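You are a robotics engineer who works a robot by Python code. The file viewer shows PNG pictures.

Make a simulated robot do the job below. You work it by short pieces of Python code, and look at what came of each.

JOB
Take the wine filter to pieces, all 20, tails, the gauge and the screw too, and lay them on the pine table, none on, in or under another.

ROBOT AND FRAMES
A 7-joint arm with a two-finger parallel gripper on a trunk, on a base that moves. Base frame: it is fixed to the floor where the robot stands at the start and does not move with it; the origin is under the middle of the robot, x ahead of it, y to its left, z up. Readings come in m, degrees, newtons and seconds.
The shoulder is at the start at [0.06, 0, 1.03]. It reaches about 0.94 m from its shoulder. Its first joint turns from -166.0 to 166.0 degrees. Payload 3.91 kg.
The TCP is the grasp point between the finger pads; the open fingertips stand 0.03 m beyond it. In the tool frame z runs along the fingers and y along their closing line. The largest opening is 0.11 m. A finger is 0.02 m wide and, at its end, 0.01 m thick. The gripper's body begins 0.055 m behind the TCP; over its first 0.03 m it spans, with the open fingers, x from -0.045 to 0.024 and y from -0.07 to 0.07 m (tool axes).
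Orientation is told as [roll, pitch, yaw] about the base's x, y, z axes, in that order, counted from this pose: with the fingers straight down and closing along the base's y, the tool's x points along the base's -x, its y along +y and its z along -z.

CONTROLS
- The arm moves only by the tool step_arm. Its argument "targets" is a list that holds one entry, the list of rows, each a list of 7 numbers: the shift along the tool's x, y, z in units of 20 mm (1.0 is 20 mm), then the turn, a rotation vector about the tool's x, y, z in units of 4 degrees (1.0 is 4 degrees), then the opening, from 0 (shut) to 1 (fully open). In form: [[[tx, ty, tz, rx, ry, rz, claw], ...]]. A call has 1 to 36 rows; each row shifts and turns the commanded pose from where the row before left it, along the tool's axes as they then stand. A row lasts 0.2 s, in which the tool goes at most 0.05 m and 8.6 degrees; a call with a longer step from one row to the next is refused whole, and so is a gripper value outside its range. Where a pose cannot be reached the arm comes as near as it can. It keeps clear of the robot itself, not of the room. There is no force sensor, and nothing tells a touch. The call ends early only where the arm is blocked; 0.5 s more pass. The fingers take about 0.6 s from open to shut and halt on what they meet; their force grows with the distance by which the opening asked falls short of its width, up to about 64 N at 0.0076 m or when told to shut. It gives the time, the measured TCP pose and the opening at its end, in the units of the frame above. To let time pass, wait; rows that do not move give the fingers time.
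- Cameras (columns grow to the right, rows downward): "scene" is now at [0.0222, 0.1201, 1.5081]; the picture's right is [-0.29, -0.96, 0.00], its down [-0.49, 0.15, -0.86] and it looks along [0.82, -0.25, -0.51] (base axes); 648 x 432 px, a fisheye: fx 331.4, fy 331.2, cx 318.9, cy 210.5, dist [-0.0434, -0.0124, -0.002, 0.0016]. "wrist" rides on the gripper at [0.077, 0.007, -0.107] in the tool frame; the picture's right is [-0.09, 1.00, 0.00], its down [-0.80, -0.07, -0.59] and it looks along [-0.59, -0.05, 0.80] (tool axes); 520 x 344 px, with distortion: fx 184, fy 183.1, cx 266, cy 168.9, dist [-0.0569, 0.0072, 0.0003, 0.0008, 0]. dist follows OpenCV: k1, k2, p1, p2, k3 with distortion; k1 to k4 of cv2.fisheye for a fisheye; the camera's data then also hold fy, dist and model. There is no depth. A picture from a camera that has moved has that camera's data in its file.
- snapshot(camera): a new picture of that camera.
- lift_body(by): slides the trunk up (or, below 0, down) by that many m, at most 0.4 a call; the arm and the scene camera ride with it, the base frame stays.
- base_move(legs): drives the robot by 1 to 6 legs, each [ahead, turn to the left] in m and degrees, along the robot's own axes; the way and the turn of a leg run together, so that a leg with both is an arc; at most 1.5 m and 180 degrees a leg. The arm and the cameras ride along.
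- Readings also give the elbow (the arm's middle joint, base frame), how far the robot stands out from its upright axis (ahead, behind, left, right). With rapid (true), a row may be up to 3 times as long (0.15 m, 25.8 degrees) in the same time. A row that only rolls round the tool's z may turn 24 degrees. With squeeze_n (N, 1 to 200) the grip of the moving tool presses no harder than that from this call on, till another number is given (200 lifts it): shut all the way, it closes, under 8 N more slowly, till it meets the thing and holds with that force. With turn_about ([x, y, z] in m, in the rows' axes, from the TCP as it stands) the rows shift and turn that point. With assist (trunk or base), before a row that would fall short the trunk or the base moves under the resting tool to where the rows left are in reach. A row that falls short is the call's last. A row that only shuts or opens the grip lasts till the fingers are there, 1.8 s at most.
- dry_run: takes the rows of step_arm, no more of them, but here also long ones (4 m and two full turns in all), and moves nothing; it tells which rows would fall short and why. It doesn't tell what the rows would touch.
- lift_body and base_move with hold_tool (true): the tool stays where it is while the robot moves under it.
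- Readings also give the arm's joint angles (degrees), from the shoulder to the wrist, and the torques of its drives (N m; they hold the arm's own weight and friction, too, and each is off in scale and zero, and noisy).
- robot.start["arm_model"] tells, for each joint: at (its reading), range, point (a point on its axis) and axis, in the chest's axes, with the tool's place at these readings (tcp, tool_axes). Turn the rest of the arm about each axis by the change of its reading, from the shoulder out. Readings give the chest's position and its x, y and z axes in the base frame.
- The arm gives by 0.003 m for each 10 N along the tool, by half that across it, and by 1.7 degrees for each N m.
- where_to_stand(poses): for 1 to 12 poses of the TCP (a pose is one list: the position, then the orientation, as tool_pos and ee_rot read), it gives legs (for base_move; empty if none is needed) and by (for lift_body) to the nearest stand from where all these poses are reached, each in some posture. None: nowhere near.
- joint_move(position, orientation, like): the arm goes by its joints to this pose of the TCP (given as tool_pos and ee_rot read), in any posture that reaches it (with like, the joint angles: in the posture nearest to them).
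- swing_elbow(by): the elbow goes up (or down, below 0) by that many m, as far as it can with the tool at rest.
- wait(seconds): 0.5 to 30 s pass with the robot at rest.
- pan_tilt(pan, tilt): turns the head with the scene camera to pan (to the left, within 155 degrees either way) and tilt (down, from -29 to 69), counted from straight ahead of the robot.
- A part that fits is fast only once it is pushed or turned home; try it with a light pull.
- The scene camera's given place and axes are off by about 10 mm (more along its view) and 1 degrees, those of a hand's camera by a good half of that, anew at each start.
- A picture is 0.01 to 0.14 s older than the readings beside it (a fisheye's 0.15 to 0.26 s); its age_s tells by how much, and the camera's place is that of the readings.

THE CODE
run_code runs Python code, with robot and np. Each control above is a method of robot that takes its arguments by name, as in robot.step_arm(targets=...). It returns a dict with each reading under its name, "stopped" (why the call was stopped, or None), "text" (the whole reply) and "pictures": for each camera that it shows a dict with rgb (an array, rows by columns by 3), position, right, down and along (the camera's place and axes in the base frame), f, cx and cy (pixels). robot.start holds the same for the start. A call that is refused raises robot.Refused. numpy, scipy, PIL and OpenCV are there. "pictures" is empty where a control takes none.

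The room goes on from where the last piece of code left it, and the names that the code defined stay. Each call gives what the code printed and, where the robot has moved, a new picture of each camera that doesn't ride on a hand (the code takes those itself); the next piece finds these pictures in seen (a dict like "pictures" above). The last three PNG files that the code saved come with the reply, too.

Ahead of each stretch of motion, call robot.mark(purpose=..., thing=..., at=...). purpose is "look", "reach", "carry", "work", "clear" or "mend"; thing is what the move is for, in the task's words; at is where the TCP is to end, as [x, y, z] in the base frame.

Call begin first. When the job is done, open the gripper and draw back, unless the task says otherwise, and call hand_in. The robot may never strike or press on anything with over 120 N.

Request:
begin()

```text
The code runs in /workdir/runs/start0.
clock: 0.0
tool_pos: [0.3303, 0.2484, 1.1744]
ee_rot: [-0.1, 0.0, 0.0]
opening: 0.11
joint angles: [-41.0, -3.4, 1.3, 104.9, 0.1, 78.5, 42.3]
joint torques: [0.1, -10.02, 0.34, -7.6, 0.08, -0.11, -0.29]
elbow: [0.0699, 0.0092, 1.4082]
trunk travel left (down, up): [-0.475, 0.135]
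robot x, y, heading: [-0.0044, -0.0002, 0.1]
stands out: [0.385, 0.25, 0.317, 0.258]
chest position: [-0.0006, 0.0009, 1.0293]
chest axes: [[1.0, 0.0, 0.0], [0.0, 1.0, -0.0001], [0.0, 0.0001, 1.0]]
head pan, tilt: [-16.9, 30.5]
at 0 s; pictures: scene
```

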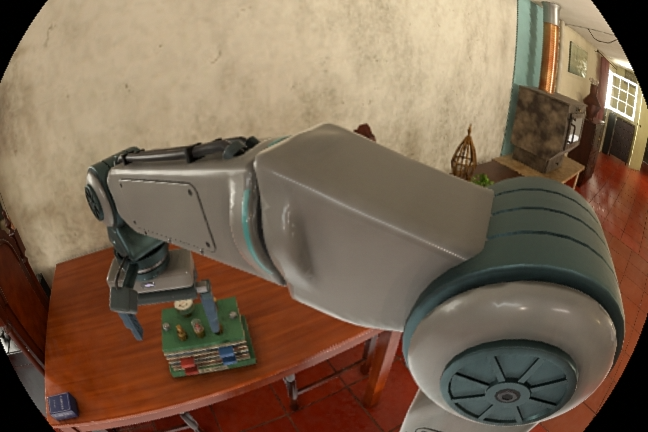

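```python
import json, pprint
from PIL import Image
s=robot.start
for k,v in s.items():
    if k!='pictures': print(k, v)
print(s['pictures'].keys())
for k,v in s['pictures']['scene'].items():
    if k!='rgb': print(k,v)
r=robot.snapshot(camera='wrist')
print(r['text'])
p=r['pictures']['wrist']
for k,v in p.items():
    if k!='rgb': print(k,v)
Image.fromarray(p['rgb']).resize((1040,688),Image.LANCZOS).save('w.png')
Image.fromarray(s['pictures']['scene']['rgb'][260:400,130:290]).resize((1120,980),Image.LANCZOS).save('s.png')
```

```text
stopped None
text clock: 0.0
tool_pos: [0.3303, 0.2484, 1.1744]
ee_rot: [-0.1, 0.0, 0.0]
opening: 0.11
joint angles: [-41.0, -3.4, 1.3, 104.9, 0.1, 78.5, 42.3]
joint torques: [0.1, -10.02, 0.34, -7.6, 0.08, -0.11, -0.29]
elbow: [0.0699, 0.0092, 1.4082]
trunk travel left (down, up): [-0.475, 0.135]
robot x, y, heading: [-0.0044, -0.0002, 0.1]
stands out: [0.385, 0.25, 0.317, 0.258]
chest position: [-0.0006, 0.0009, 1.0293]
chest axes: [[1.0, 0.0, 0.0], [0.0, 1.0, -0.0001], [0.0, 0.0001, 1.0]]
head pan, tilt: [-16.9, 30.5]
clock 0.0
tool_pos [0.3303, 0.2484, 1.1744]
ee_rot [-0.1, 0.0, 0.0]
opening 0.11
joint angles [-41.0, -3.4, 1.3, 104.9, 0.1, 78.5, 42.3]
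joint torques [0.1, -10.02, 0.34, -7.6, 0.08, -0.11, -0.29]
elbow [0.0699, 0.0092, 1.4082]
trunk travel left (down, up) [-0.475, 0.135]
robot x, y, heading [-0.0044, -0.0002, 0.1]
stands out [0.385, 0.25, 0.317, 0.258]
chest position [-0.0006, 0.0009, 1.0293]
chest axes [[1.0, 0.0, 0.0], [0.0, 1.0, -0.0001], [0.0, 0.0001, 1.0]]
head pan, tilt [-16.9, 30.5]
arm_model {'at': [-41.05, -3.44, 1.28, 104.91, 0.07, 78.53, 42.31], 'range': [[-164.0, 164.0], [-84.0, 118.0], [-147.0, 147.0], [2.0, 147.0], [-164.0, 164.0], [-115.0, 115.0], [-172.0, 172.0]], 'point': [[0.06, -0.0001, -0.1599], [0.06, -0.0001, 0.0001], [0.0548, -0.0046, 0.1139], [0.0707, 0.0102, 0.3816], [0.1574, 0.0892, 0.3964], [0.3299, 0.2462, 0.3491], [0.3299, 0.2462, 0.2791]], 'axis': [[0.0, 0.0001, -1.0], [-0.6567, 0.7541, 0.0001], [-0.0452, -0.0395, 0.9982], [-0.6733, 0.7393, -0.0012], [0.7248, 0.6597, -0.1988], [-0.6731, 0.7395, 0.0], [0.0, 0.0001, -1.0]], 'slides': [False, False, False, False, False, False, False], 'tcp': [0.3299, 0.2463, 0.1441], 'tool_axes': [[-1.0, 0.0, 0.0], [0.0, 1.0, 0.0001], [0.0, 0.0001, -1.0]]}
dict_keys(['scene', 'wrist'])
position [0.0222 0.1201 1.5081]
right [-2.913e-01 -9.566e-01  1.000e-04]
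down [-0.4859  0.1478 -0.8614]
along [ 0.824  -0.251  -0.5079]
f 331.4
cx 318.9
cy 210.5
fy 331.2
dist [-0.0434 -0.0124 -0.002   0.0016]
model fisheye
age_s 0.197
taken
position [0.253  0.2524 1.2807]
right [0.089  0.996  0.0012]
down [ 0.8008 -0.0722  0.5945]
along [ 0.5923 -0.052  -0.8041]
f 184.0
cx 266.0
cy 168.9
fy 183.1
dist [-0.0569  0.0072  0.0003  0.0008  0.    ]
model radial
age_s 0.03
at 0 s; pictures: w.png, s.png
```

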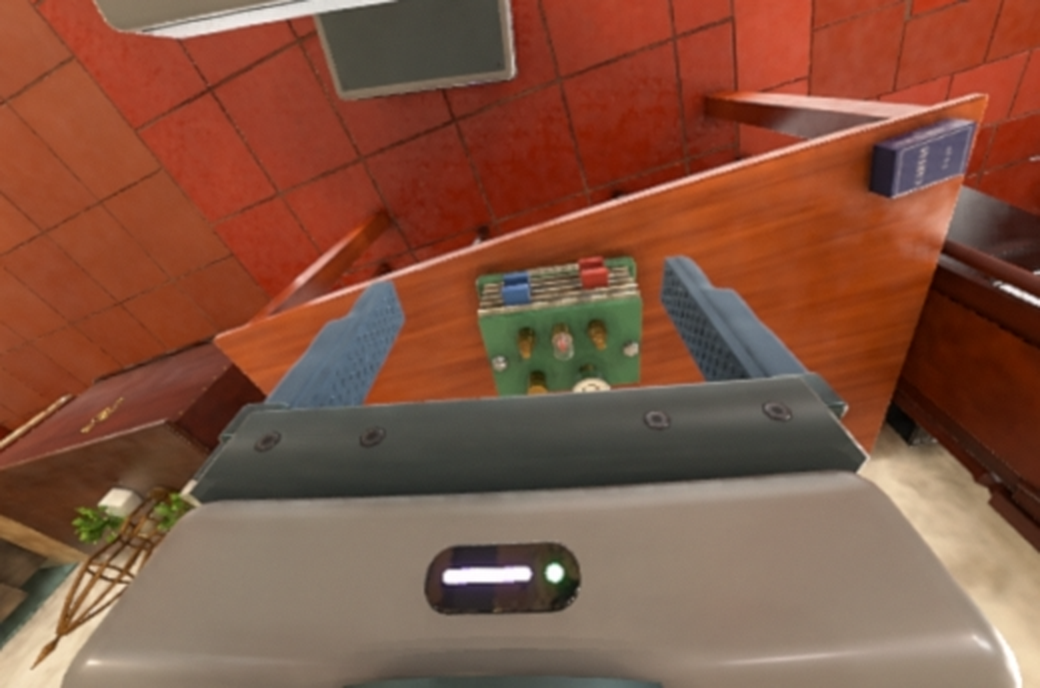

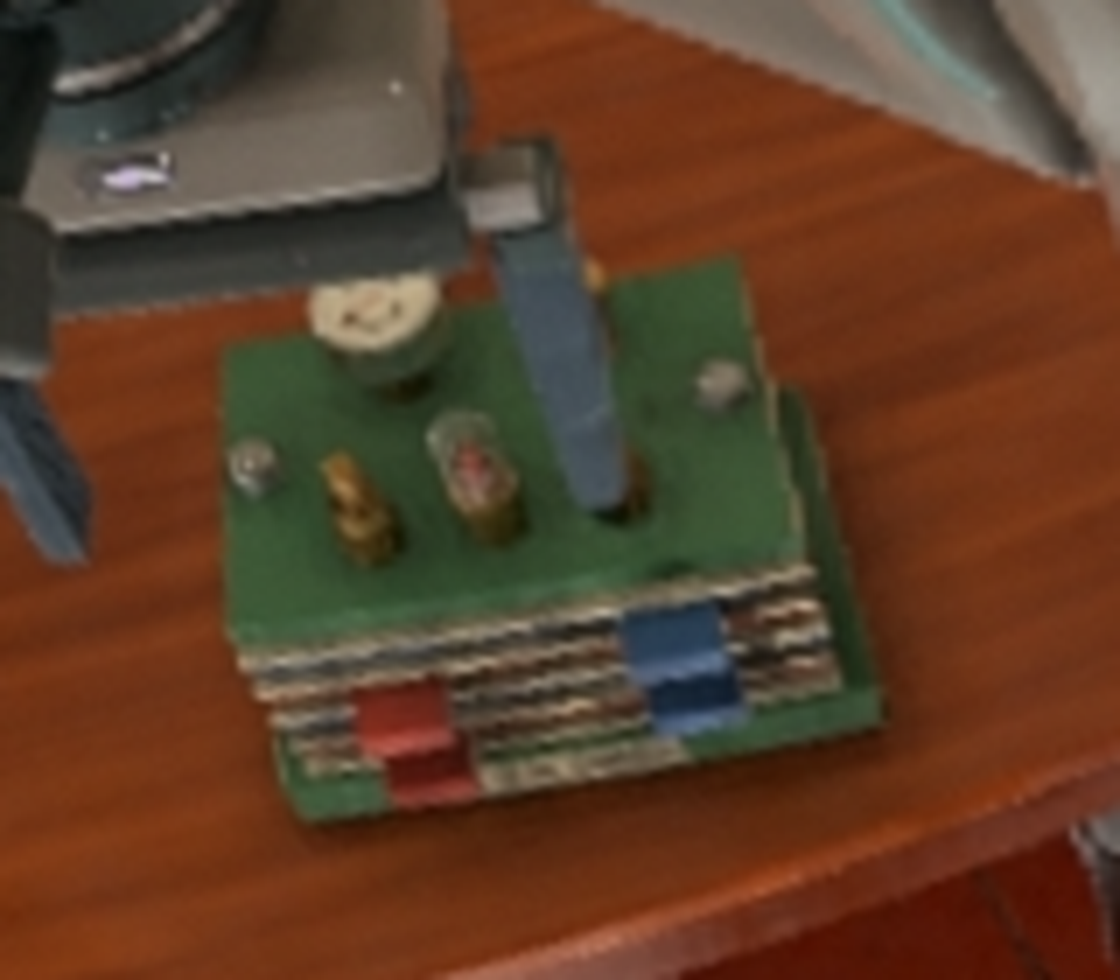

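```python
import cv2, numpy as np
from scipy.spatial.transform import Rotation as Rot
np.set_printoptions(precision=4, suppress=True, linewidth=160)
def KD(p):
    K=np.array([[p['f'],0,p['cx']],[0,p['fy'],p['cy']],[0,0,1.]])
    return K,np.array(p['dist'],float)
def Rc(p):
    M=np.array([p['right'],p['down'],p['along']],float).T
    U,S,Vt=np.linalg.svd(M); return U@Vt
def ray(p,uv):
    K,D=KD(p); uv=np.array(uv,float).reshape(-1,1,2)
    if p['model']=='fisheye': n=cv2.fisheye.undistortPoints(uv,K,D)
    else: n=cv2.undistortPointsIter(uv,K,D,None,None,(3,100,1e-9))
    n=n.reshape(-1,2); d=np.c_[n,np.ones(len(n))]@Rc(p).T
    d/=np.linalg.norm(d,axis=1)[:,None]
    return d if len(d)>1 else d[0]
def proj(p,X):
    K,D=KD(p); X=np.array(X,float).reshape(-1,3)
    Xc=(X-np.array(p['position']))@Rc(p)
    if p['model']=='fisheye': uv=cv2.fisheye.projectPoints(Xc.reshape(-1,1,3),np.zeros(3),np.zeros(3),K,D)[0]
    else: uv=cv2.projectPoints(Xc.reshape(-1,1,3),np.zeros(3),np.zeros(3),K,D)[0]
    uv=uv.reshape(-1,2); return uv if len(uv)>1 else uv[0]
def onz(p,uv,z):
    d=ray(p,uv); o=np.array(p['position'])
    if d.ndim==1: return o+d*(z-o[2])/d[2]
    return o+d*((z-o[2])/d[:,2])[:,None]
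def tri(*obs):
    A=np.zeros((3,3));b=np.zeros(3);L=[]
    for p,uv in obs:
        d=ray(p,uv);o=np.array(p['position']);M=np.eye(3)-np.outer(d,d);A+=M;b+=M@o;L.append((M,o))
    X=np.linalg.solve(A,b)
    return X,[round(float(np.linalg.norm(M@(X-o))),4) for M,o in L]
def crop(p,x0,y0,x1,y1,sc,name,grid=10,marks=None):
    im=cv2.resize(np.ascontiguousarray(p['rgb'][y0:y1,x0:x1]),None,fx=sc,fy=sc,interpolation=cv2.INTER_CUBIC)
    if grid:
        for x in range((x0//grid+1)*grid,x1,grid):
            X=int((x-x0+.5)*sc); cv2.line(im,(X,0),(X,8),(255,255,0),1); cv2.putText(im,str(x),(X-12,20),0,.4,(255,255,0),1)
        for y in range((y0//grid+1)*grid,y1,grid):
            Y=int((y-y0+.5)*sc); cv2.line(im,(0,Y),(8,Y),(255,255,0),1); cv2.putText(im,str(y),(10,Y+4),0,.4,(255,255,0),1)
    if marks is not None:
        for u,v in np.array(marks).reshape(-1,2):
            cv2.circle(im,(int((u-x0+.5)*sc),int((v-y0+.5)*sc)),2,(0,255,255),-1)
    Image.fromarray(im).save(name)
S0=robot.start['pictures']['scene']; W0=p
crop(W0,225,115,335,205,10,'w.png')
crop(S0,150,285,270,385,9,'s.png')
```

```text
at 0 s; pictures: w.png, s.png
```

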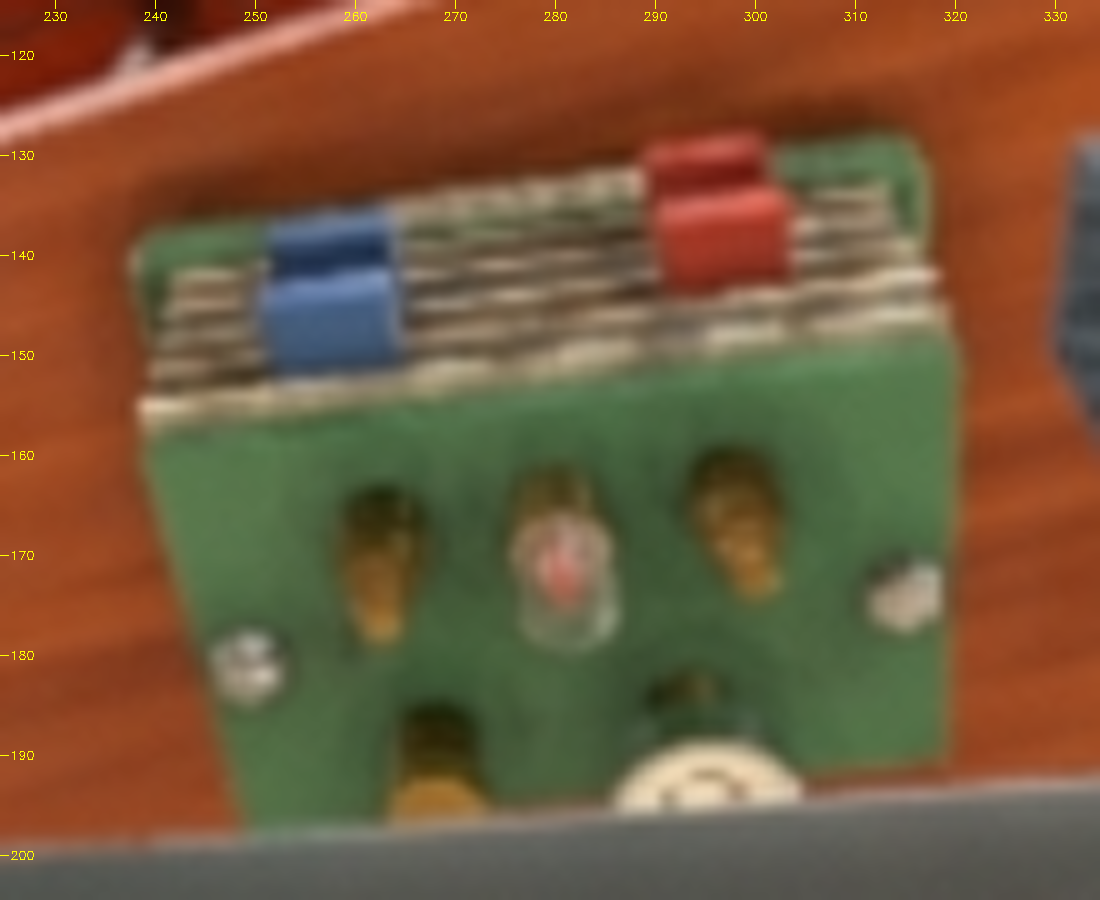

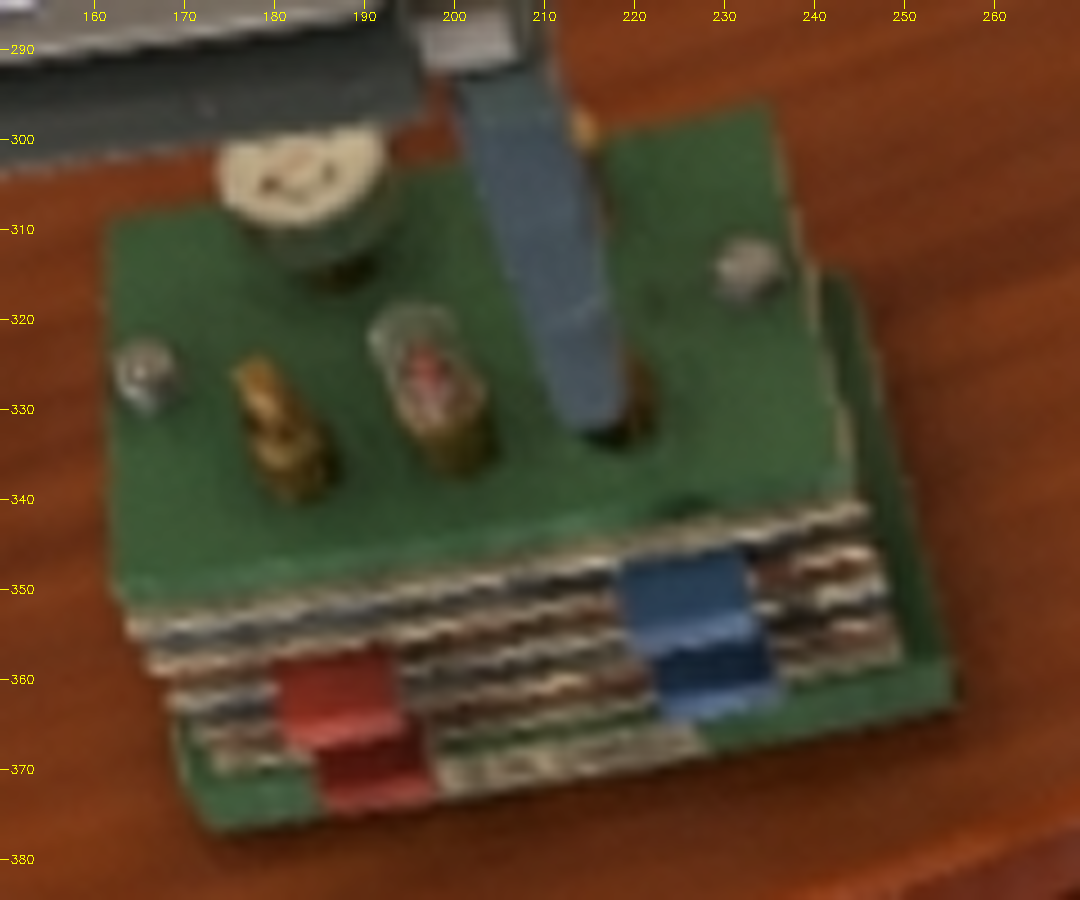

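```python
pairs={'nutL':((314.8,174.3),(165.6,325.7)),'nutR':((249.3,181),(232.8,314)),'tailL':((300,172.5),(177.7,325.5)),
'headNL':((320,351),(162,348.5)),'headNR':((239,159),(244,337.5)),'baseNL_bot':((315,128.5),(173,376.5)),'baseNR_bot':((238.5,139),(256,363)),
'redtab_c':((297,139),(187.5,361.5)),'bluetab_c':((257.5,148),(225.5,350.5)),'glass':((281.2,175.5),(195.3,322.5))}
for k,(a,b) in pairs.items(): print(k,*tri((W0,a),(S0,b)))
for z in (0.72,0.76,0.8):
    print(z,onz(W0,[(494,47),(107,169),(437,226)],z),onz(S0,[(47,428),(54,264),(400,332)],z))
```

```text
nutL [0.5562 0.3449 0.918 ] [0.0085, 0.0085]
nutR [0.5965 0.1722 0.8811] [0.0084, 0.0084]
tailL [0.5295 0.3042 0.9416] [0.0087, 0.0087]
headNL [0.2071 0.2284 1.2807] [0.0191, 0.0191]
headNR [0.518  0.1552 0.8789] [0.007, 0.007]
baseNL_bot [0.4663 0.3571 0.8315] [0.0068, 0.0068]
baseNR_bot [0.509  0.1427 0.7762] [0.0058, 0.0058]
redtab_c [0.4699 0.3026 0.881 ] [0.0085, 0.0085]
bluetab_c [0.492  0.2061 0.8734] [0.0074, 0.0074]
glass [0.5453 0.2621 0.9275] [0.0074, 0.0074]
0.72 [[ 0.3095  0.8678  0.72  ]
 [ 0.6097 -0.4109  0.72  ]
 [ 1.122   1.0812  0.72  ]] [[ 0.3322  0.8579  0.72  ]
 [ 1.1891  1.069   0.72  ]
 [ 0.5362 -0.2932  0.72  ]]
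0.76 [[ 0.3055  0.8239  0.76  ]
 [ 0.5843 -0.3635  0.76  ]
 [ 1.06    1.0221  0.76  ]] [[ 0.3165  0.8204  0.76  ]
 [ 1.1299  1.0208  0.76  ]
 [ 0.5101 -0.2722  0.76  ]]
0.8 [[ 0.3015  0.78    0.8   ]
 [ 0.5588 -0.3162  0.8   ]
 [ 0.998   0.9629  0.8   ]] [[ 0.3008  0.783   0.8   ]
 [ 1.0706  0.9727  0.8   ]
 [ 0.484  -0.2512  0.8   ]]
at 0 s; pictures: none, as the robot has not moved
```

```python
robot.mark(purpose='look',thing='pine table',at=[0.3303, 0.2484, 1.1744])
r=robot.pan_tilt(pan=70,tilt=32); print(r['text'])
```

```text
clock: 2.0
tool_pos: [0.3303, 0.2484, 1.1744]
ee_rot: [-0.1, 0.0, 0.0]
opening: 0.11
joint angles: [-41.0, -3.4, 1.3, 104.9, 0.1, 78.5, 42.3]
joint torques: [0.17, -9.99, 0.33, -7.63, 0.08, -0.12, -0.28]
elbow: [0.0699, 0.0092, 1.4082]
trunk travel left (down, up): [-0.475, 0.135]
robot x, y, heading: [-0.0044, -0.0002, 0.1]
stands out: [0.385, 0.25, 0.317, 0.258]
chest position: [-0.0006, 0.0009, 1.0293]
chest axes: [[1.0, 0.0, 0.0], [0.0, 1.0, -0.0001], [0.0, 0.0001, 1.0]]
head pan, tilt: [70.1, 32.0]
at 2 s; pictures: scene
```

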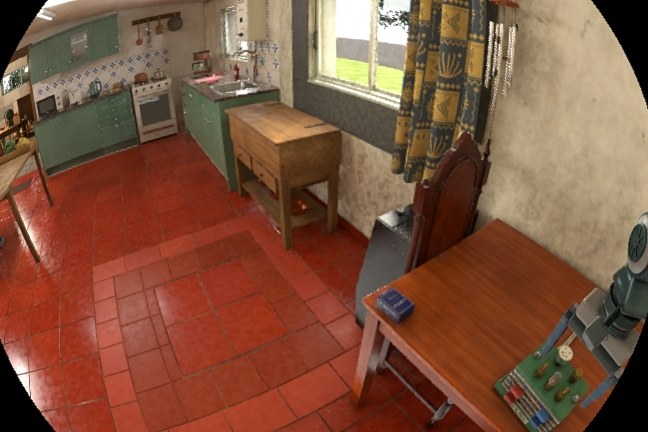

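```python
S1=seen['scene']
r=robot.pan_tilt(pan=150,tilt=22)
S2=robot.snapshot(camera='scene')['pictures']['scene']
Image.fromarray(S2['rgb']).resize((1296,864),Image.LANCZOS).save('s.png')
crop(S1,480,325,620,432,8,'s1.png')
```

```text
at 4 s; pictures: scene, s.png, s1.png
```

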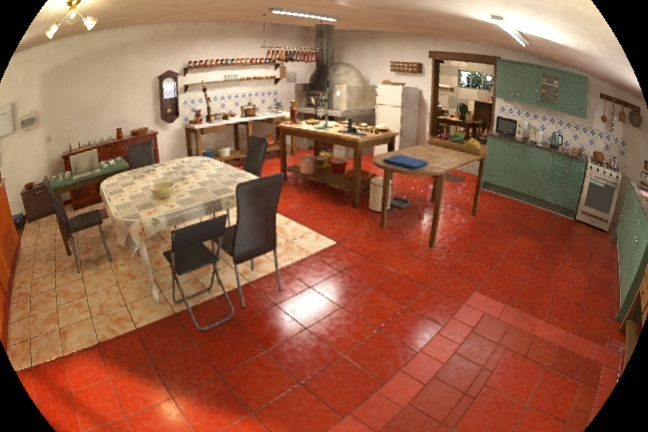

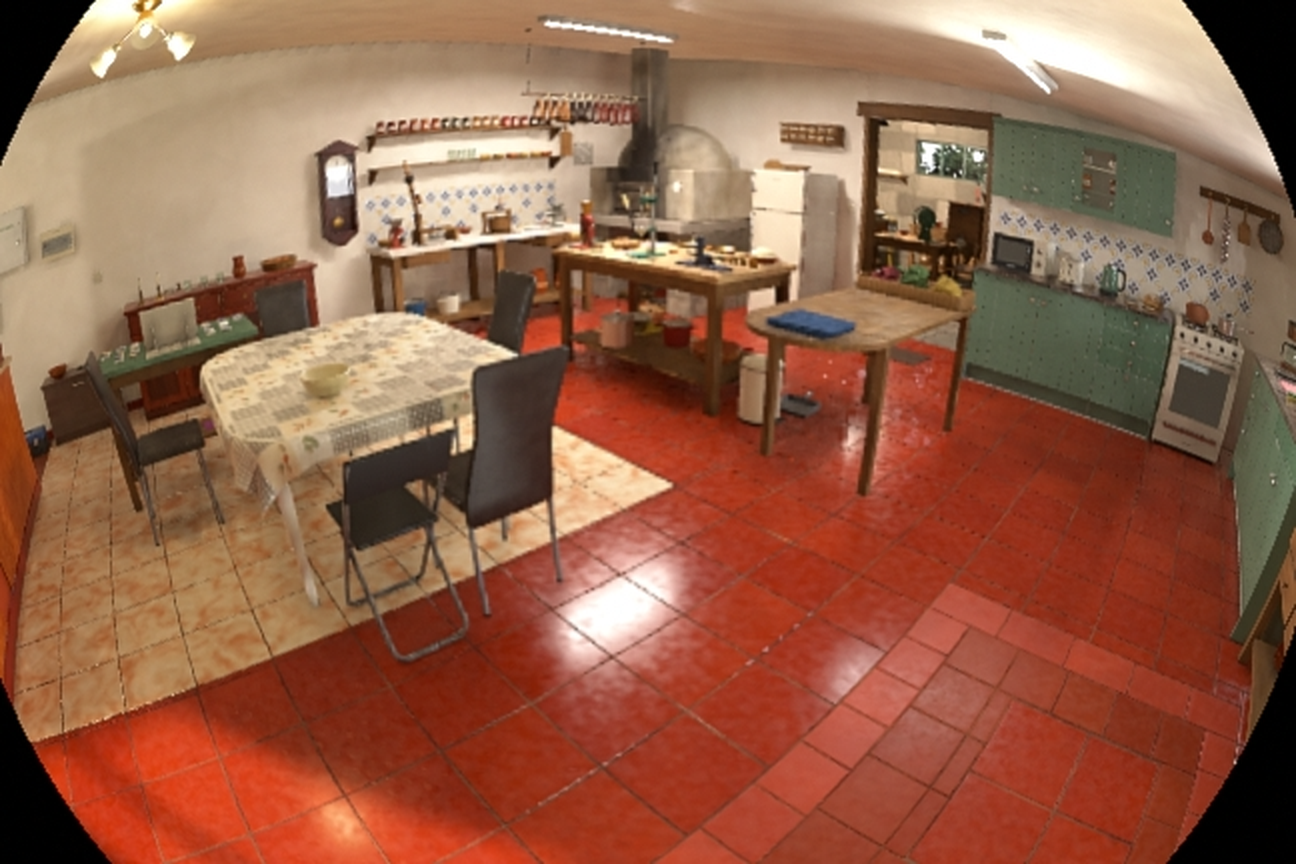

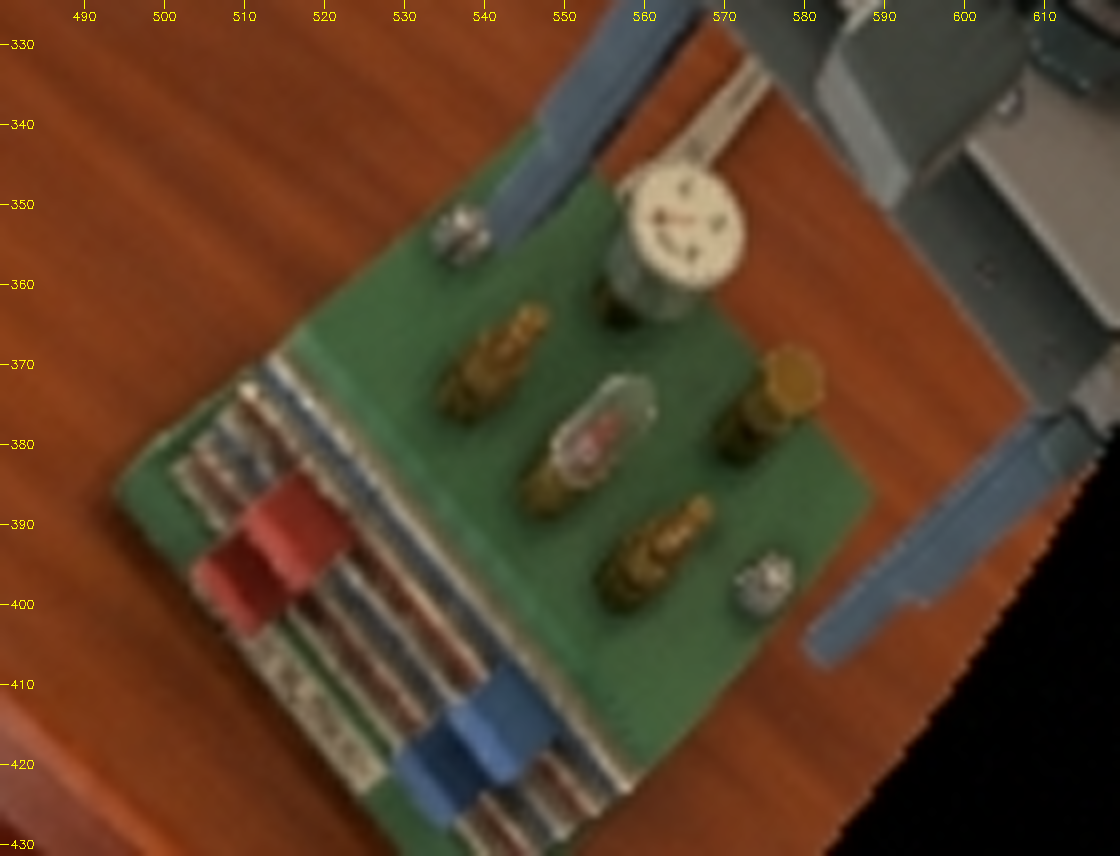

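```python
robot.mark(purpose='look',thing='wine filter',at=[0.3303, 0.2484, 1.1744])
r=robot.pan_tilt(pan=22,tilt=45)
S3=robot.snapshot(camera='scene')['pictures']['scene']
print({k:v for k,v in S3.items() if k!='rgb'})
Image.fromarray(S3['rgb']).resize((1296,864),Image.LANCZOS).save('s.png')
```

```text
{'position': array([0.0088, 0.1846, 1.4832]), 'right': array([ 0.3742, -0.9273,  0.0001]), 'down': array([-0.6561, -0.2649, -0.7067]), 'along': array([ 0.6554,  0.2644, -0.7075]), 'f': 331.4, 'cx': 318.9, 'cy': 210.5, 'fy': 331.2, 'dist': array([-0.0434, -0.0124, -0.002 ,  0.0016]), 'model': 'fisheye', 'age_s': 0.199}
at 6 s; pictures: scene, s.png
```

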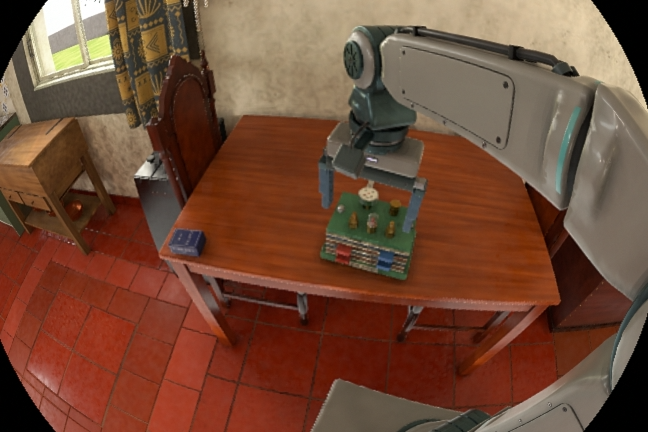

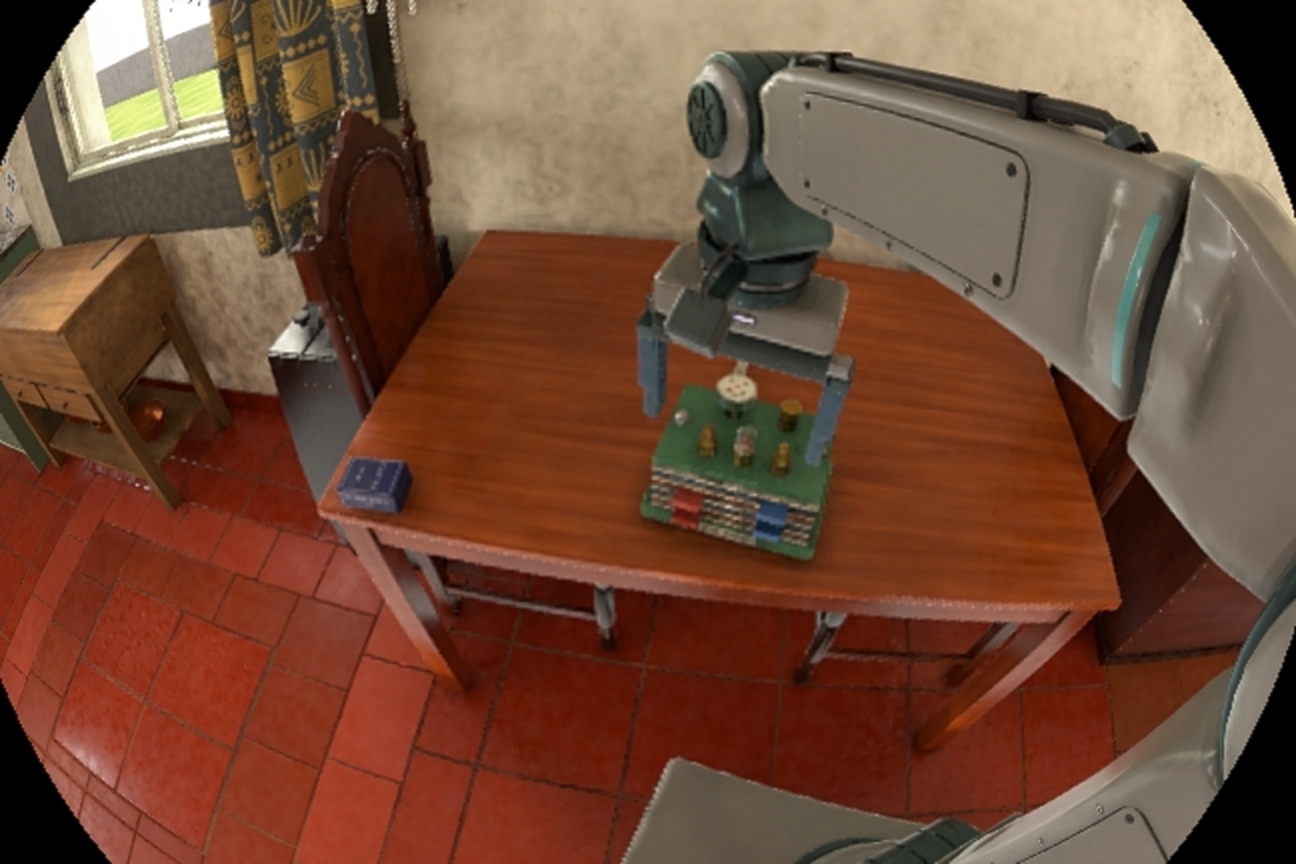

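```python
def avg(cam,n=6):
    ps=[robot.snapshot(camera=cam)['pictures'][cam] for i in range(n)]
    q=dict(ps[-1]); q['rgb']=np.mean([x['rgb'].astype(float) for x in ps],0).round().astype(np.uint8); return q
S3=avg('scene')
crop(S3,310,170,430,290,9,'s.png')
for z in (0.78,0.8): print(onz(S3,[(159.5,255.5),(560,302),(243,115.5)],z))
print(tri((S3,(159.5,255.5)),(W0,(494,47))), tri((S3,(560,302)),(W0,(107,169))))
```

```text
[[ 0.3173  0.8056  0.78  ]
 [ 0.573  -0.3495  0.78  ]
 [ 1.096   0.9942  0.78  ]]
[[ 0.3085  0.7879  0.8   ]
 [ 0.557  -0.3343  0.8   ]
 [ 1.0651  0.9712  0.8   ]]
(array([0.3023, 0.7761, 0.8082]), [0.0038, 0.0038]) (array([ 0.583 , -0.3595,  0.765 ]), [0.0017, 0.0017])
at 6 s; pictures: s.png
```

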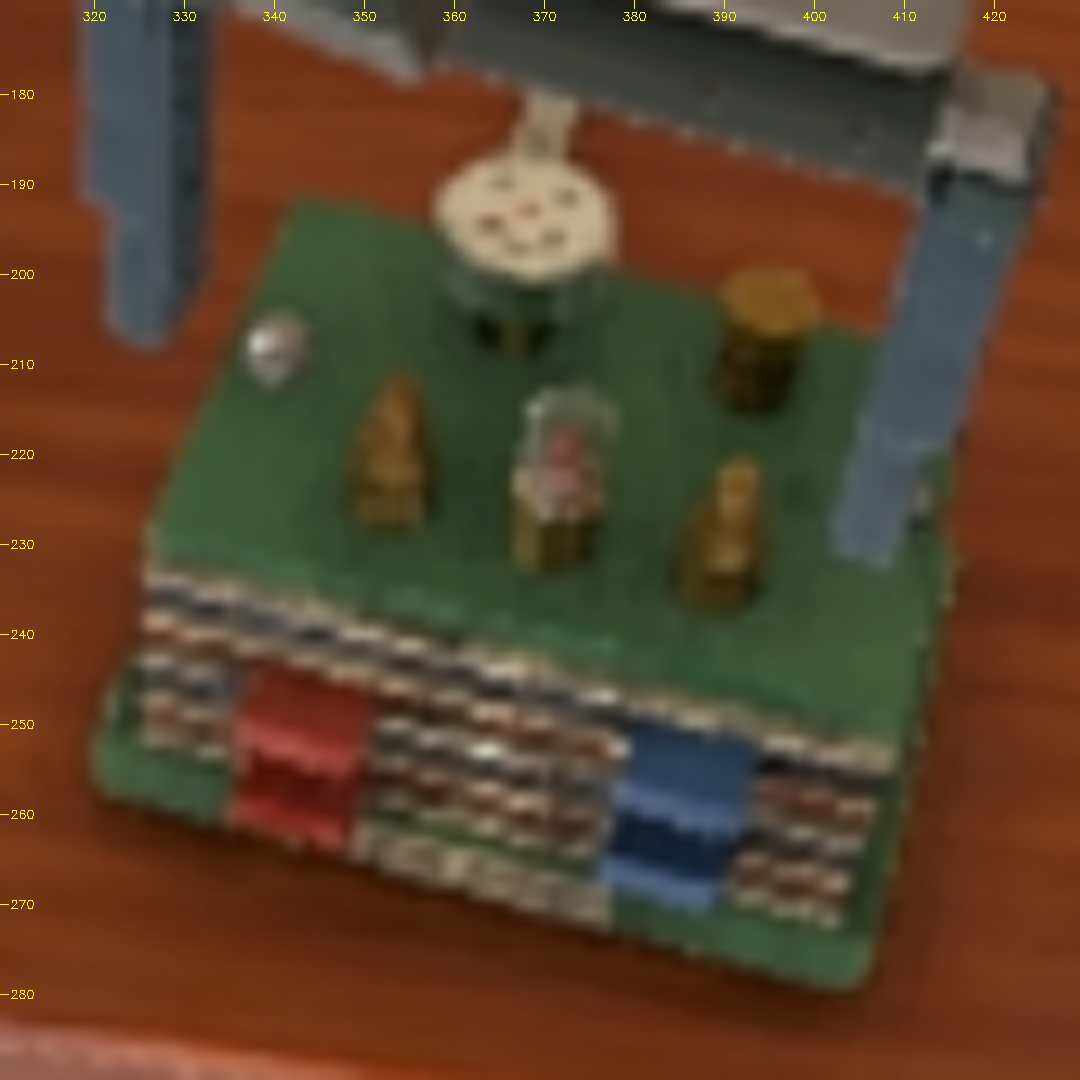

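```python
R0=np.diag([-1.,1,-1])
def RR(roll=0,pitch=0,yaw=0): return Rot.from_euler('xyz',[roll,pitch,yaw],degrees=True).as_matrix()@R0
def rpy(R): return Rot.from_matrix(R@R0.T).as_euler('xyz',degrees=True)
print('stool feet',onz(S3,[(304,323),(401,339),(224,305),(480,340)],0))
print('legs',onz(S3,[(230,345),(462,374)],0))
for z in (0.1,0.2,0.3): print('base corner',z,onz(S3,[(337,380),(460,412)],z),onz(W0,[(170,49),(257,39)],z))
print(tri((S3,(337,380)),(W0,(257,39))))
crop(S3,150,250,600,432,2.6,'s.png',grid=50)
crop(W0,30,0,400,150,3,'w.png',grid=50)
```

```text
stool feet [[ 0.6343  0.5154  0.    ]
 [ 0.7148  0.0402  0.    ]
 [ 0.5572  0.9355  0.    ]
 [ 0.8216 -0.3776  0.    ]]
legs [[ 0.3727  0.793   0.    ]
 [ 0.6116 -0.312   0.    ]]
base corner 0.1 [[ 0.3866  0.2551  0.1   ]
 [ 0.3865 -0.3134  0.1   ]] [[ 0.2502 -0.279   0.1   ]
 [ 0.2554  0.2049  0.1   ]]
base corner 0.2 [[ 0.3593  0.25    0.2   ]
 [ 0.3591 -0.2774  0.2   ]] [[ 0.2504 -0.234   0.2   ]
 [ 0.2552  0.209   0.2   ]]
base corner 0.3 [[ 0.332   0.2449  0.3   ]
 [ 0.3318 -0.2414  0.3   ]] [[ 0.2507 -0.189   0.3   ]
 [ 0.255   0.213   0.3   ]]
(array([0.2535, 0.2274, 0.5909]), [0.0029, 0.0029])
at 6 s; pictures: s.png, w.png
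```

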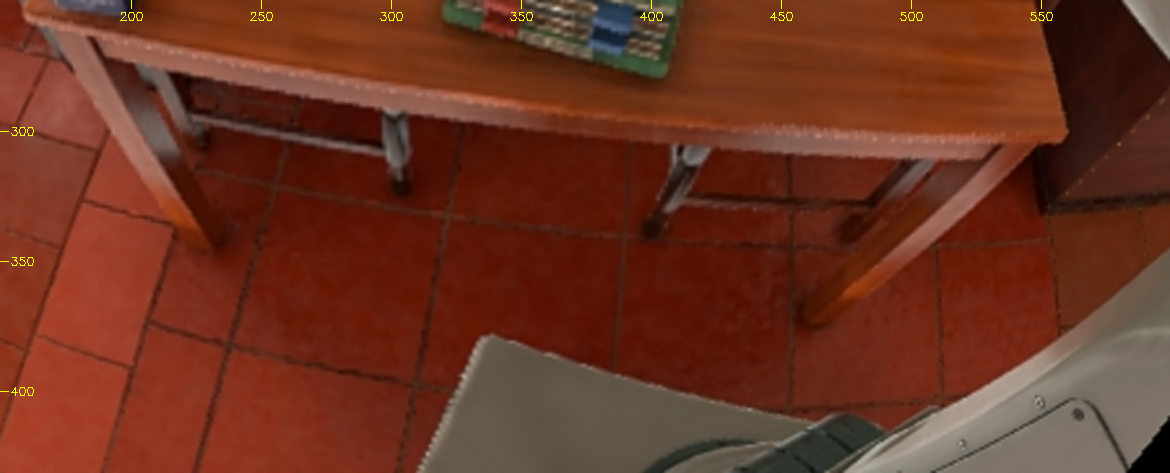

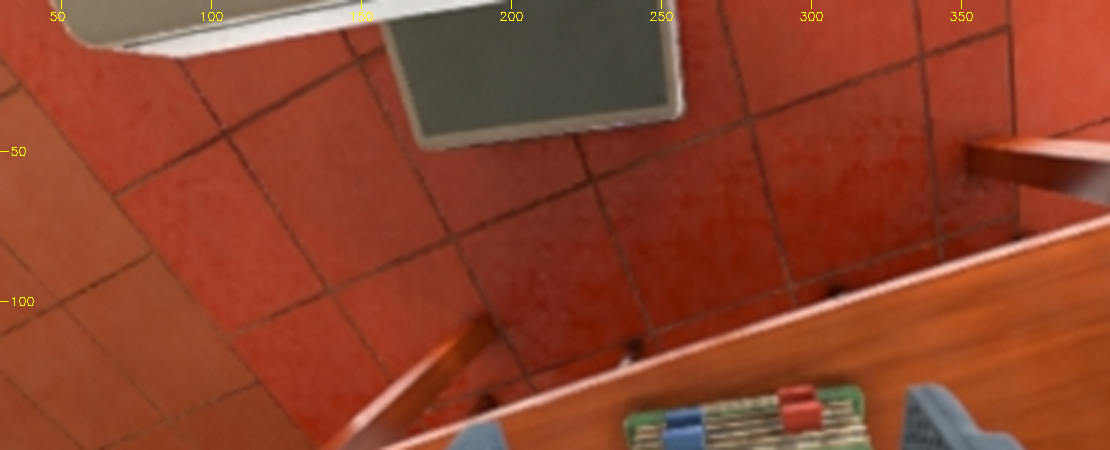

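```python
from scipy.spatial.transform import Slerp
ST={'r':r}
def upd(r):
    ST['r']=r; return r
def cur():
    r=ST['r']; return np.array(r['tool_pos'],float),RR(*r['ee_rot'])
def show(r=None):
    r=r or ST['r']
    print('t',r['clock'],'pos',r['tool_pos'],'rot',r['ee_rot'],'op',r['opening'],'q',r['joint angles'],'tau',r['joint torques'],'stop',r['stopped'])
    if r['stopped'] or 'short' in r['text']: print(r['text'])
ST['claw']=1.0
def mkpath(wps,p0=None,Rs=None,c0=None,vmax=0.045,wmax=8.0,blend=0.03):
    """wps: list of dict(p,R,c(opening m),v(max step)); returns list of (p,R,claw) per row"""
    if p0 is None: p0,Rs=cur()
    c0=ST['claw'] if c0 is None else c0
    P=[p0];Rl=[Rs];C=[c0];V=[]
    for w in wps:
        P.append(np.array(w.get('p',P[-1]),float));Rl.append(w.get('R',Rl[-1]));C.append(w['c']/0.11 if 'c' in w else C[-1]);V.append(w.get('v',vmax))
    T=[0]
    for i in range(len(wps)):
        d=np.linalg.norm(P[i+1]-P[i]); rv=Rot.from_matrix(Rl[i].T@Rl[i+1]).as_rotvec(degrees=True)
        T.append(T[-1]+max(d/V[i],np.linalg.norm(rv)/wps[i].get('w',wmax),wps[i].get('n',0.3)))
    T=np.array(T); n=int(np.ceil(T[-1]-1e-6)); ts=np.linspace(0,T[-1],n+1)[1:]
    sl=Slerp(T,Rot.from_matrix(np.array(Rl))); P=np.array(P)
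    return [(np.array([np.interp(t,T,P[:,k]) for k in range(3)]),sl(min(t,T[-1])).as_matrix(),float(np.interp(t,T,C))) for t in ts],(p0,Rs)
def torows(path,start):
    p,R=start; rows=[]
    for q,Q,c in path:
        rows.append([*(R.T@(q-p)/0.02),*(Rot.from_matrix(R.T@Q).as_rotvec(degrees=True)/4),min(1,max(0,c))]); p,R=q,Q
    return [[float(x) for x in r] for r in rows]
def go(*wps,dry=False,quiet=False,frm=None,**kw):
    path,st=mkpath(list(wps),*(frm if frm is not None else (None,None))); rows=torows(path,st)
    if dry:
        r=robot.dry_run(targets=[rows[:36]]); print(len(rows),r['text']); return r
    for i in range(0,len(rows),36):
        r=upd(robot.step_arm(targets=[rows[i:i+36]],**kw))
        if r['stopped']: break
    ST['claw']=rows[-1][6]; ST['cmd']=(path[-1][0],path[-1][1])
    if not quiet or r['stopped']: show(r)
    return r
WP={}
def wsnap(name,n=5):
    q=avg('wrist',n); q['tool']=cur(); q['op']=ST['r']['opening']; WP[name]=q; return q
W0['tool']=(np.array(robot.start['tool_pos']),RR(*robot.start['ee_rot'])); WP['W0']=W0
def big(p,name='w.png',sc=2.4): crop(p,0,0,p['rgb'].shape[1],p['rgb'].shape[0],sc,name,grid=50)
YA=12.0
robot.mark(purpose='look',thing='wine filter',at=[0.43,0.228,0.98])
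go(dict(p=[0.43,0.228,0.98],R=RR(0,-15,YA)),dry=True)
go(dict(p=[0.43,0.228,0.98],R=RR(0,-15,YA)))
W1=wsnap('W1'); big(W1)
```

```text
5 every row is in reach
t 7.9 pos [0.4293, 0.2271, 0.9799] rot [0.1, -15.1, 11.9] op 0.11 q [-35.7, 10.7, -1.8, 123.8, -9.5, 31.9, 29.5] tau [-0.49, -13.8, 0.03, -6.14, -0.09, -0.46, -0.27] stop None
at 8 s; pictures: scene, w.png
```

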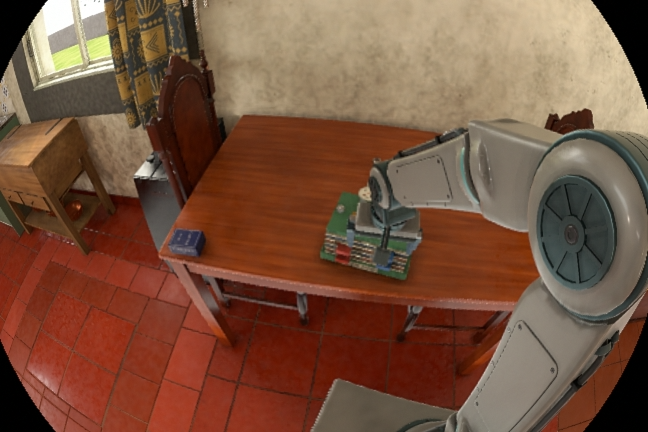

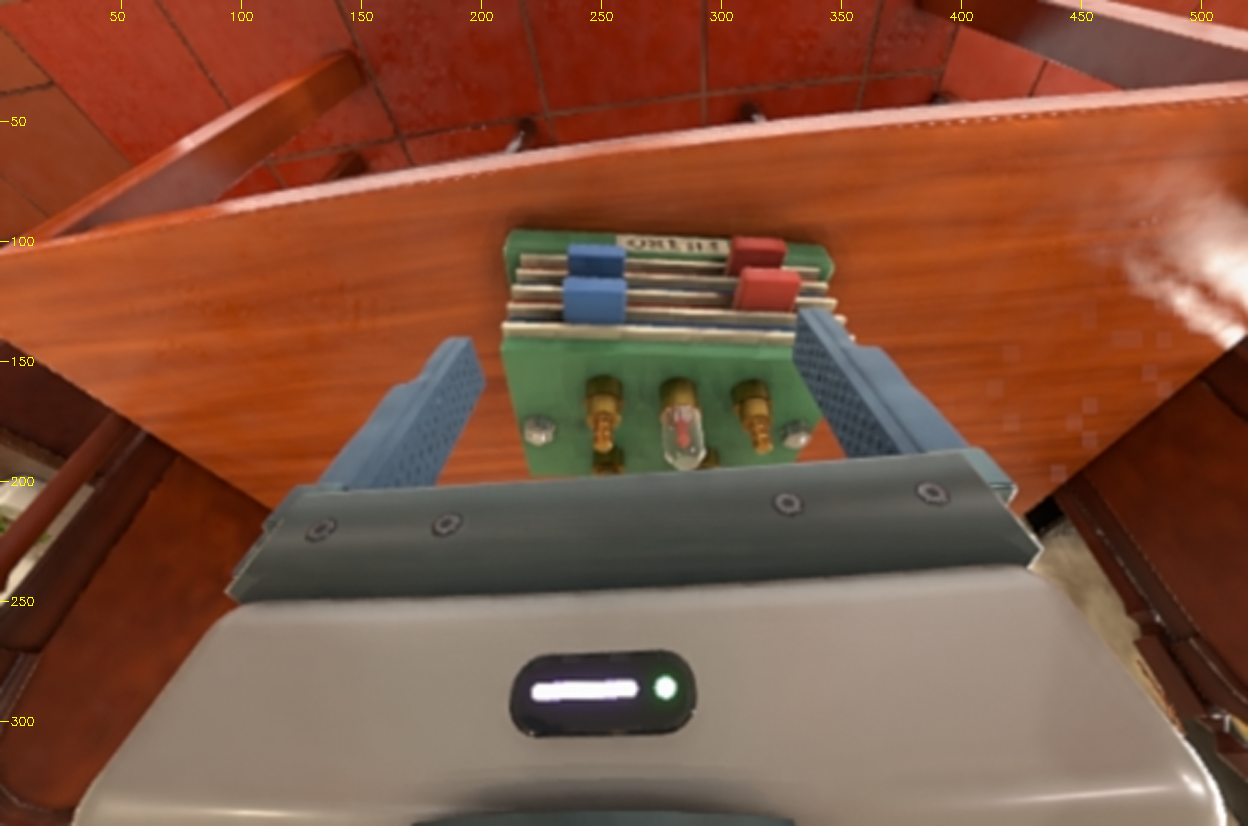

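```python
crop(W1,200,85,365,205,7.5,'w.png')
Image.open('w.png').rotate(180).save('w2.png')
```

```text
at 8 s; pictures: w.png, w2.png
```

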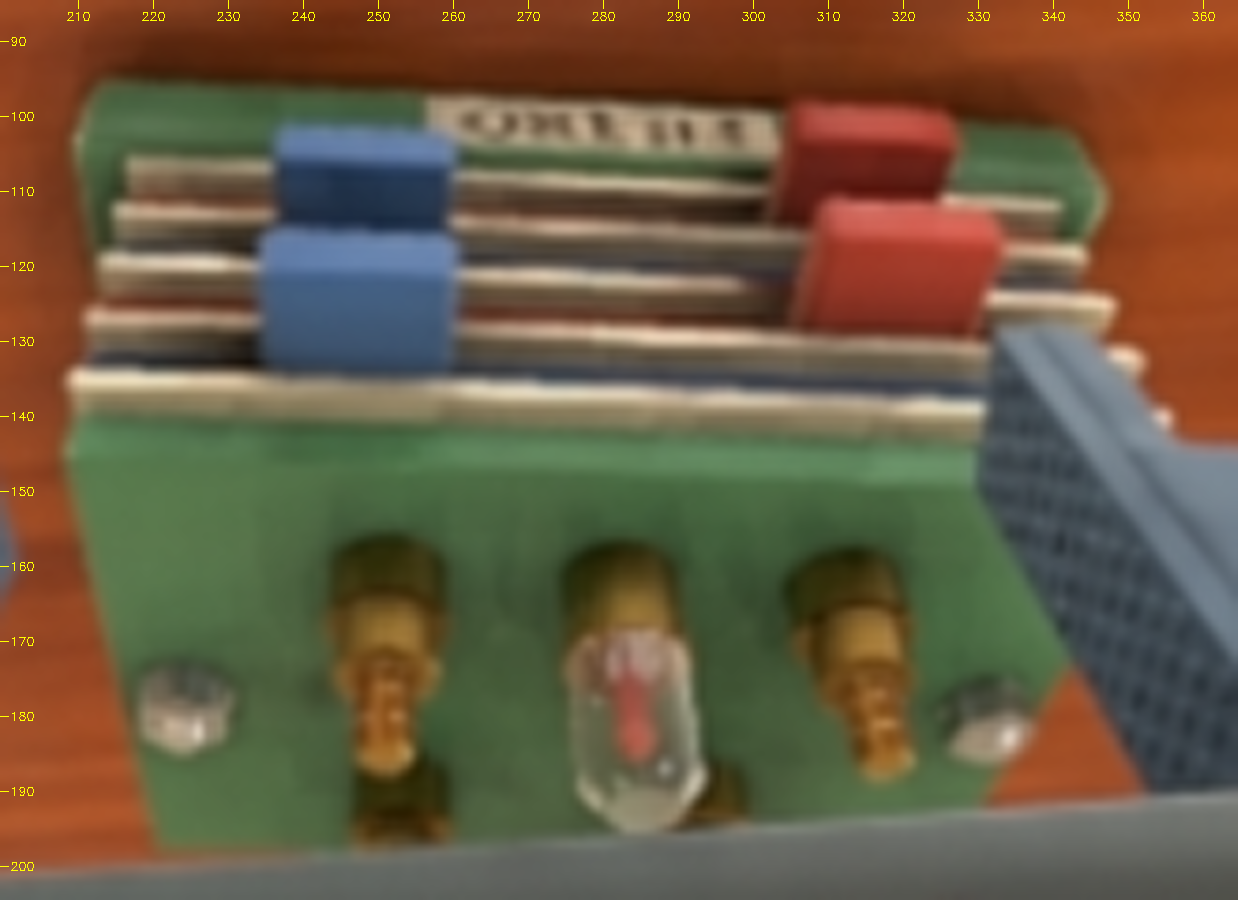

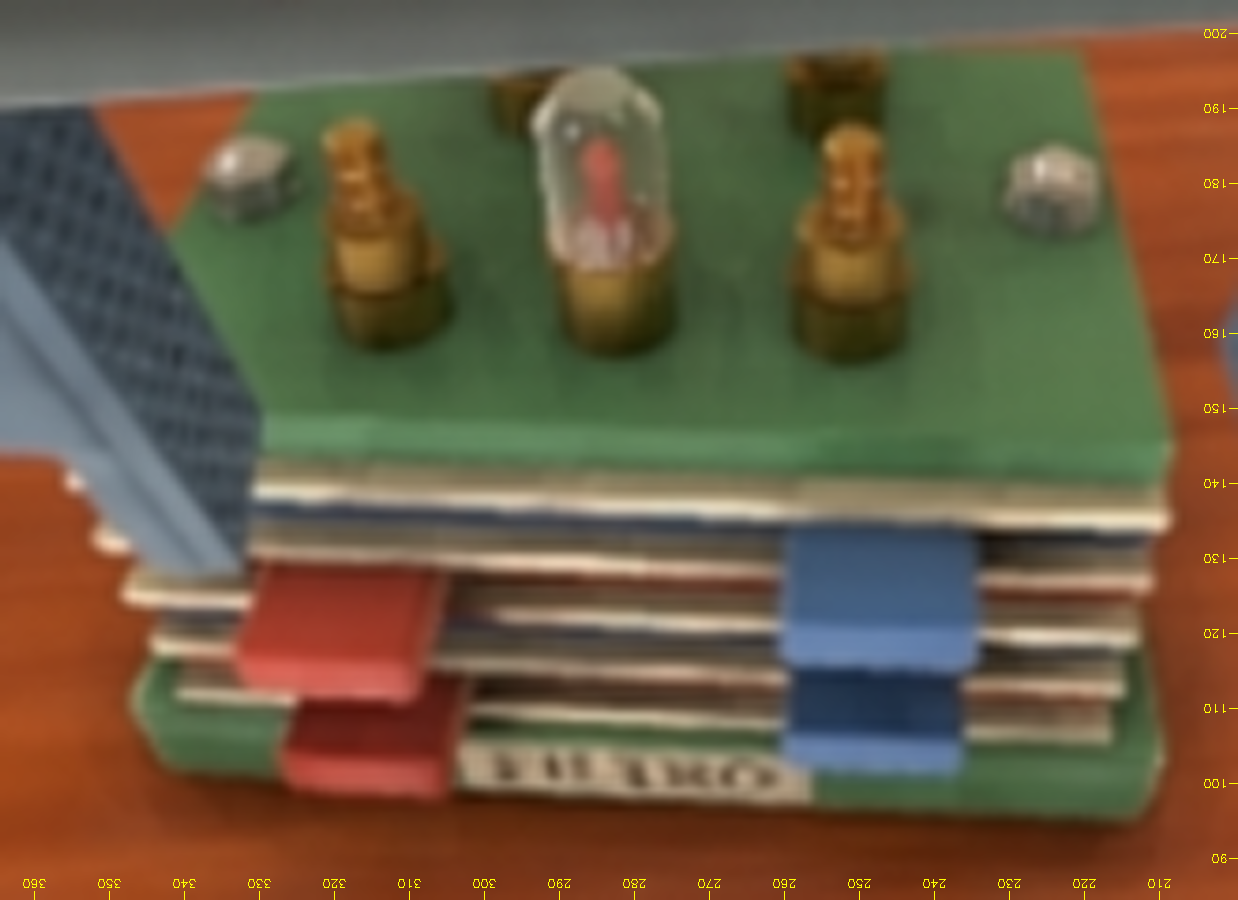

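```python
pairs={'nutL':((314.8,174.3),(331.5,181)),'nutR':((249.3,181),(224.3,180)),'tailL':((300,172.5),(317,185.5)),'tailR':((262.7,176.5),(251,185)),
'headNR':((239,159),(208.5,145)),'baseNL_bot':((315,128.5),(342,102)),'baseNR_bot':((239,138.5),(212,96)),
'redtab':((296.7,135),(321,115)),'bluetab':((257.3,144),(247.5,119.5)),'glass':((281.2,176.5),(285,192))}
for k,(a,b) in pairs.items(): print(k,*tri((W0,a),(W1,b)))
robot.mark(purpose='look',thing='wine filter',at=[0.62,0.275,1.03])
go(dict(p=[0.50,0.245,1.03],R=RR(0,-8,YA)),dict(p=[0.62,0.275,1.03],R=RR(0,0,YA)))
W2=wsnap('W2'); big(W2)
```

```text
nutL [0.5723 0.3595 0.8858] [0.0021, 0.0021]
nutR [0.5795 0.1779 0.8886] [0.001, 0.001]
tailL [0.5343 0.3126 0.9223] [0.0015, 0.0015]
tailR [0.5389 0.22   0.923 ] [0.0011, 0.0011]
headNR [0.5097 0.1597 0.88  ] [0.0004, 0.0004]
baseNL_bot [0.4935 0.3808 0.7618] [0.0023, 0.0023]
baseNR_bot [0.5275 0.1376 0.7244] [0.0002, 0.0002]
redtab [0.4719 0.3141 0.8423] [0.0009, 0.0009]
bluetab [0.4859 0.2099 0.8491] [0.0012, 0.0012]
glass [0.5324 0.2652 0.9359] [0.0009, 0.0009]
t 9.7 pos [0.6197, 0.2759, 1.0293] rot [0.0, 0.3, 12.1] op 0.11 q [-26.1, 40.9, 0.1, 64.7, -0.1, 74.6, 14.1] tau [-0.06, -24.88, 0.42, -7.31, 0.06, -0.19, -0.23] stop None
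at 10 s; pictures: scene, w.png
```

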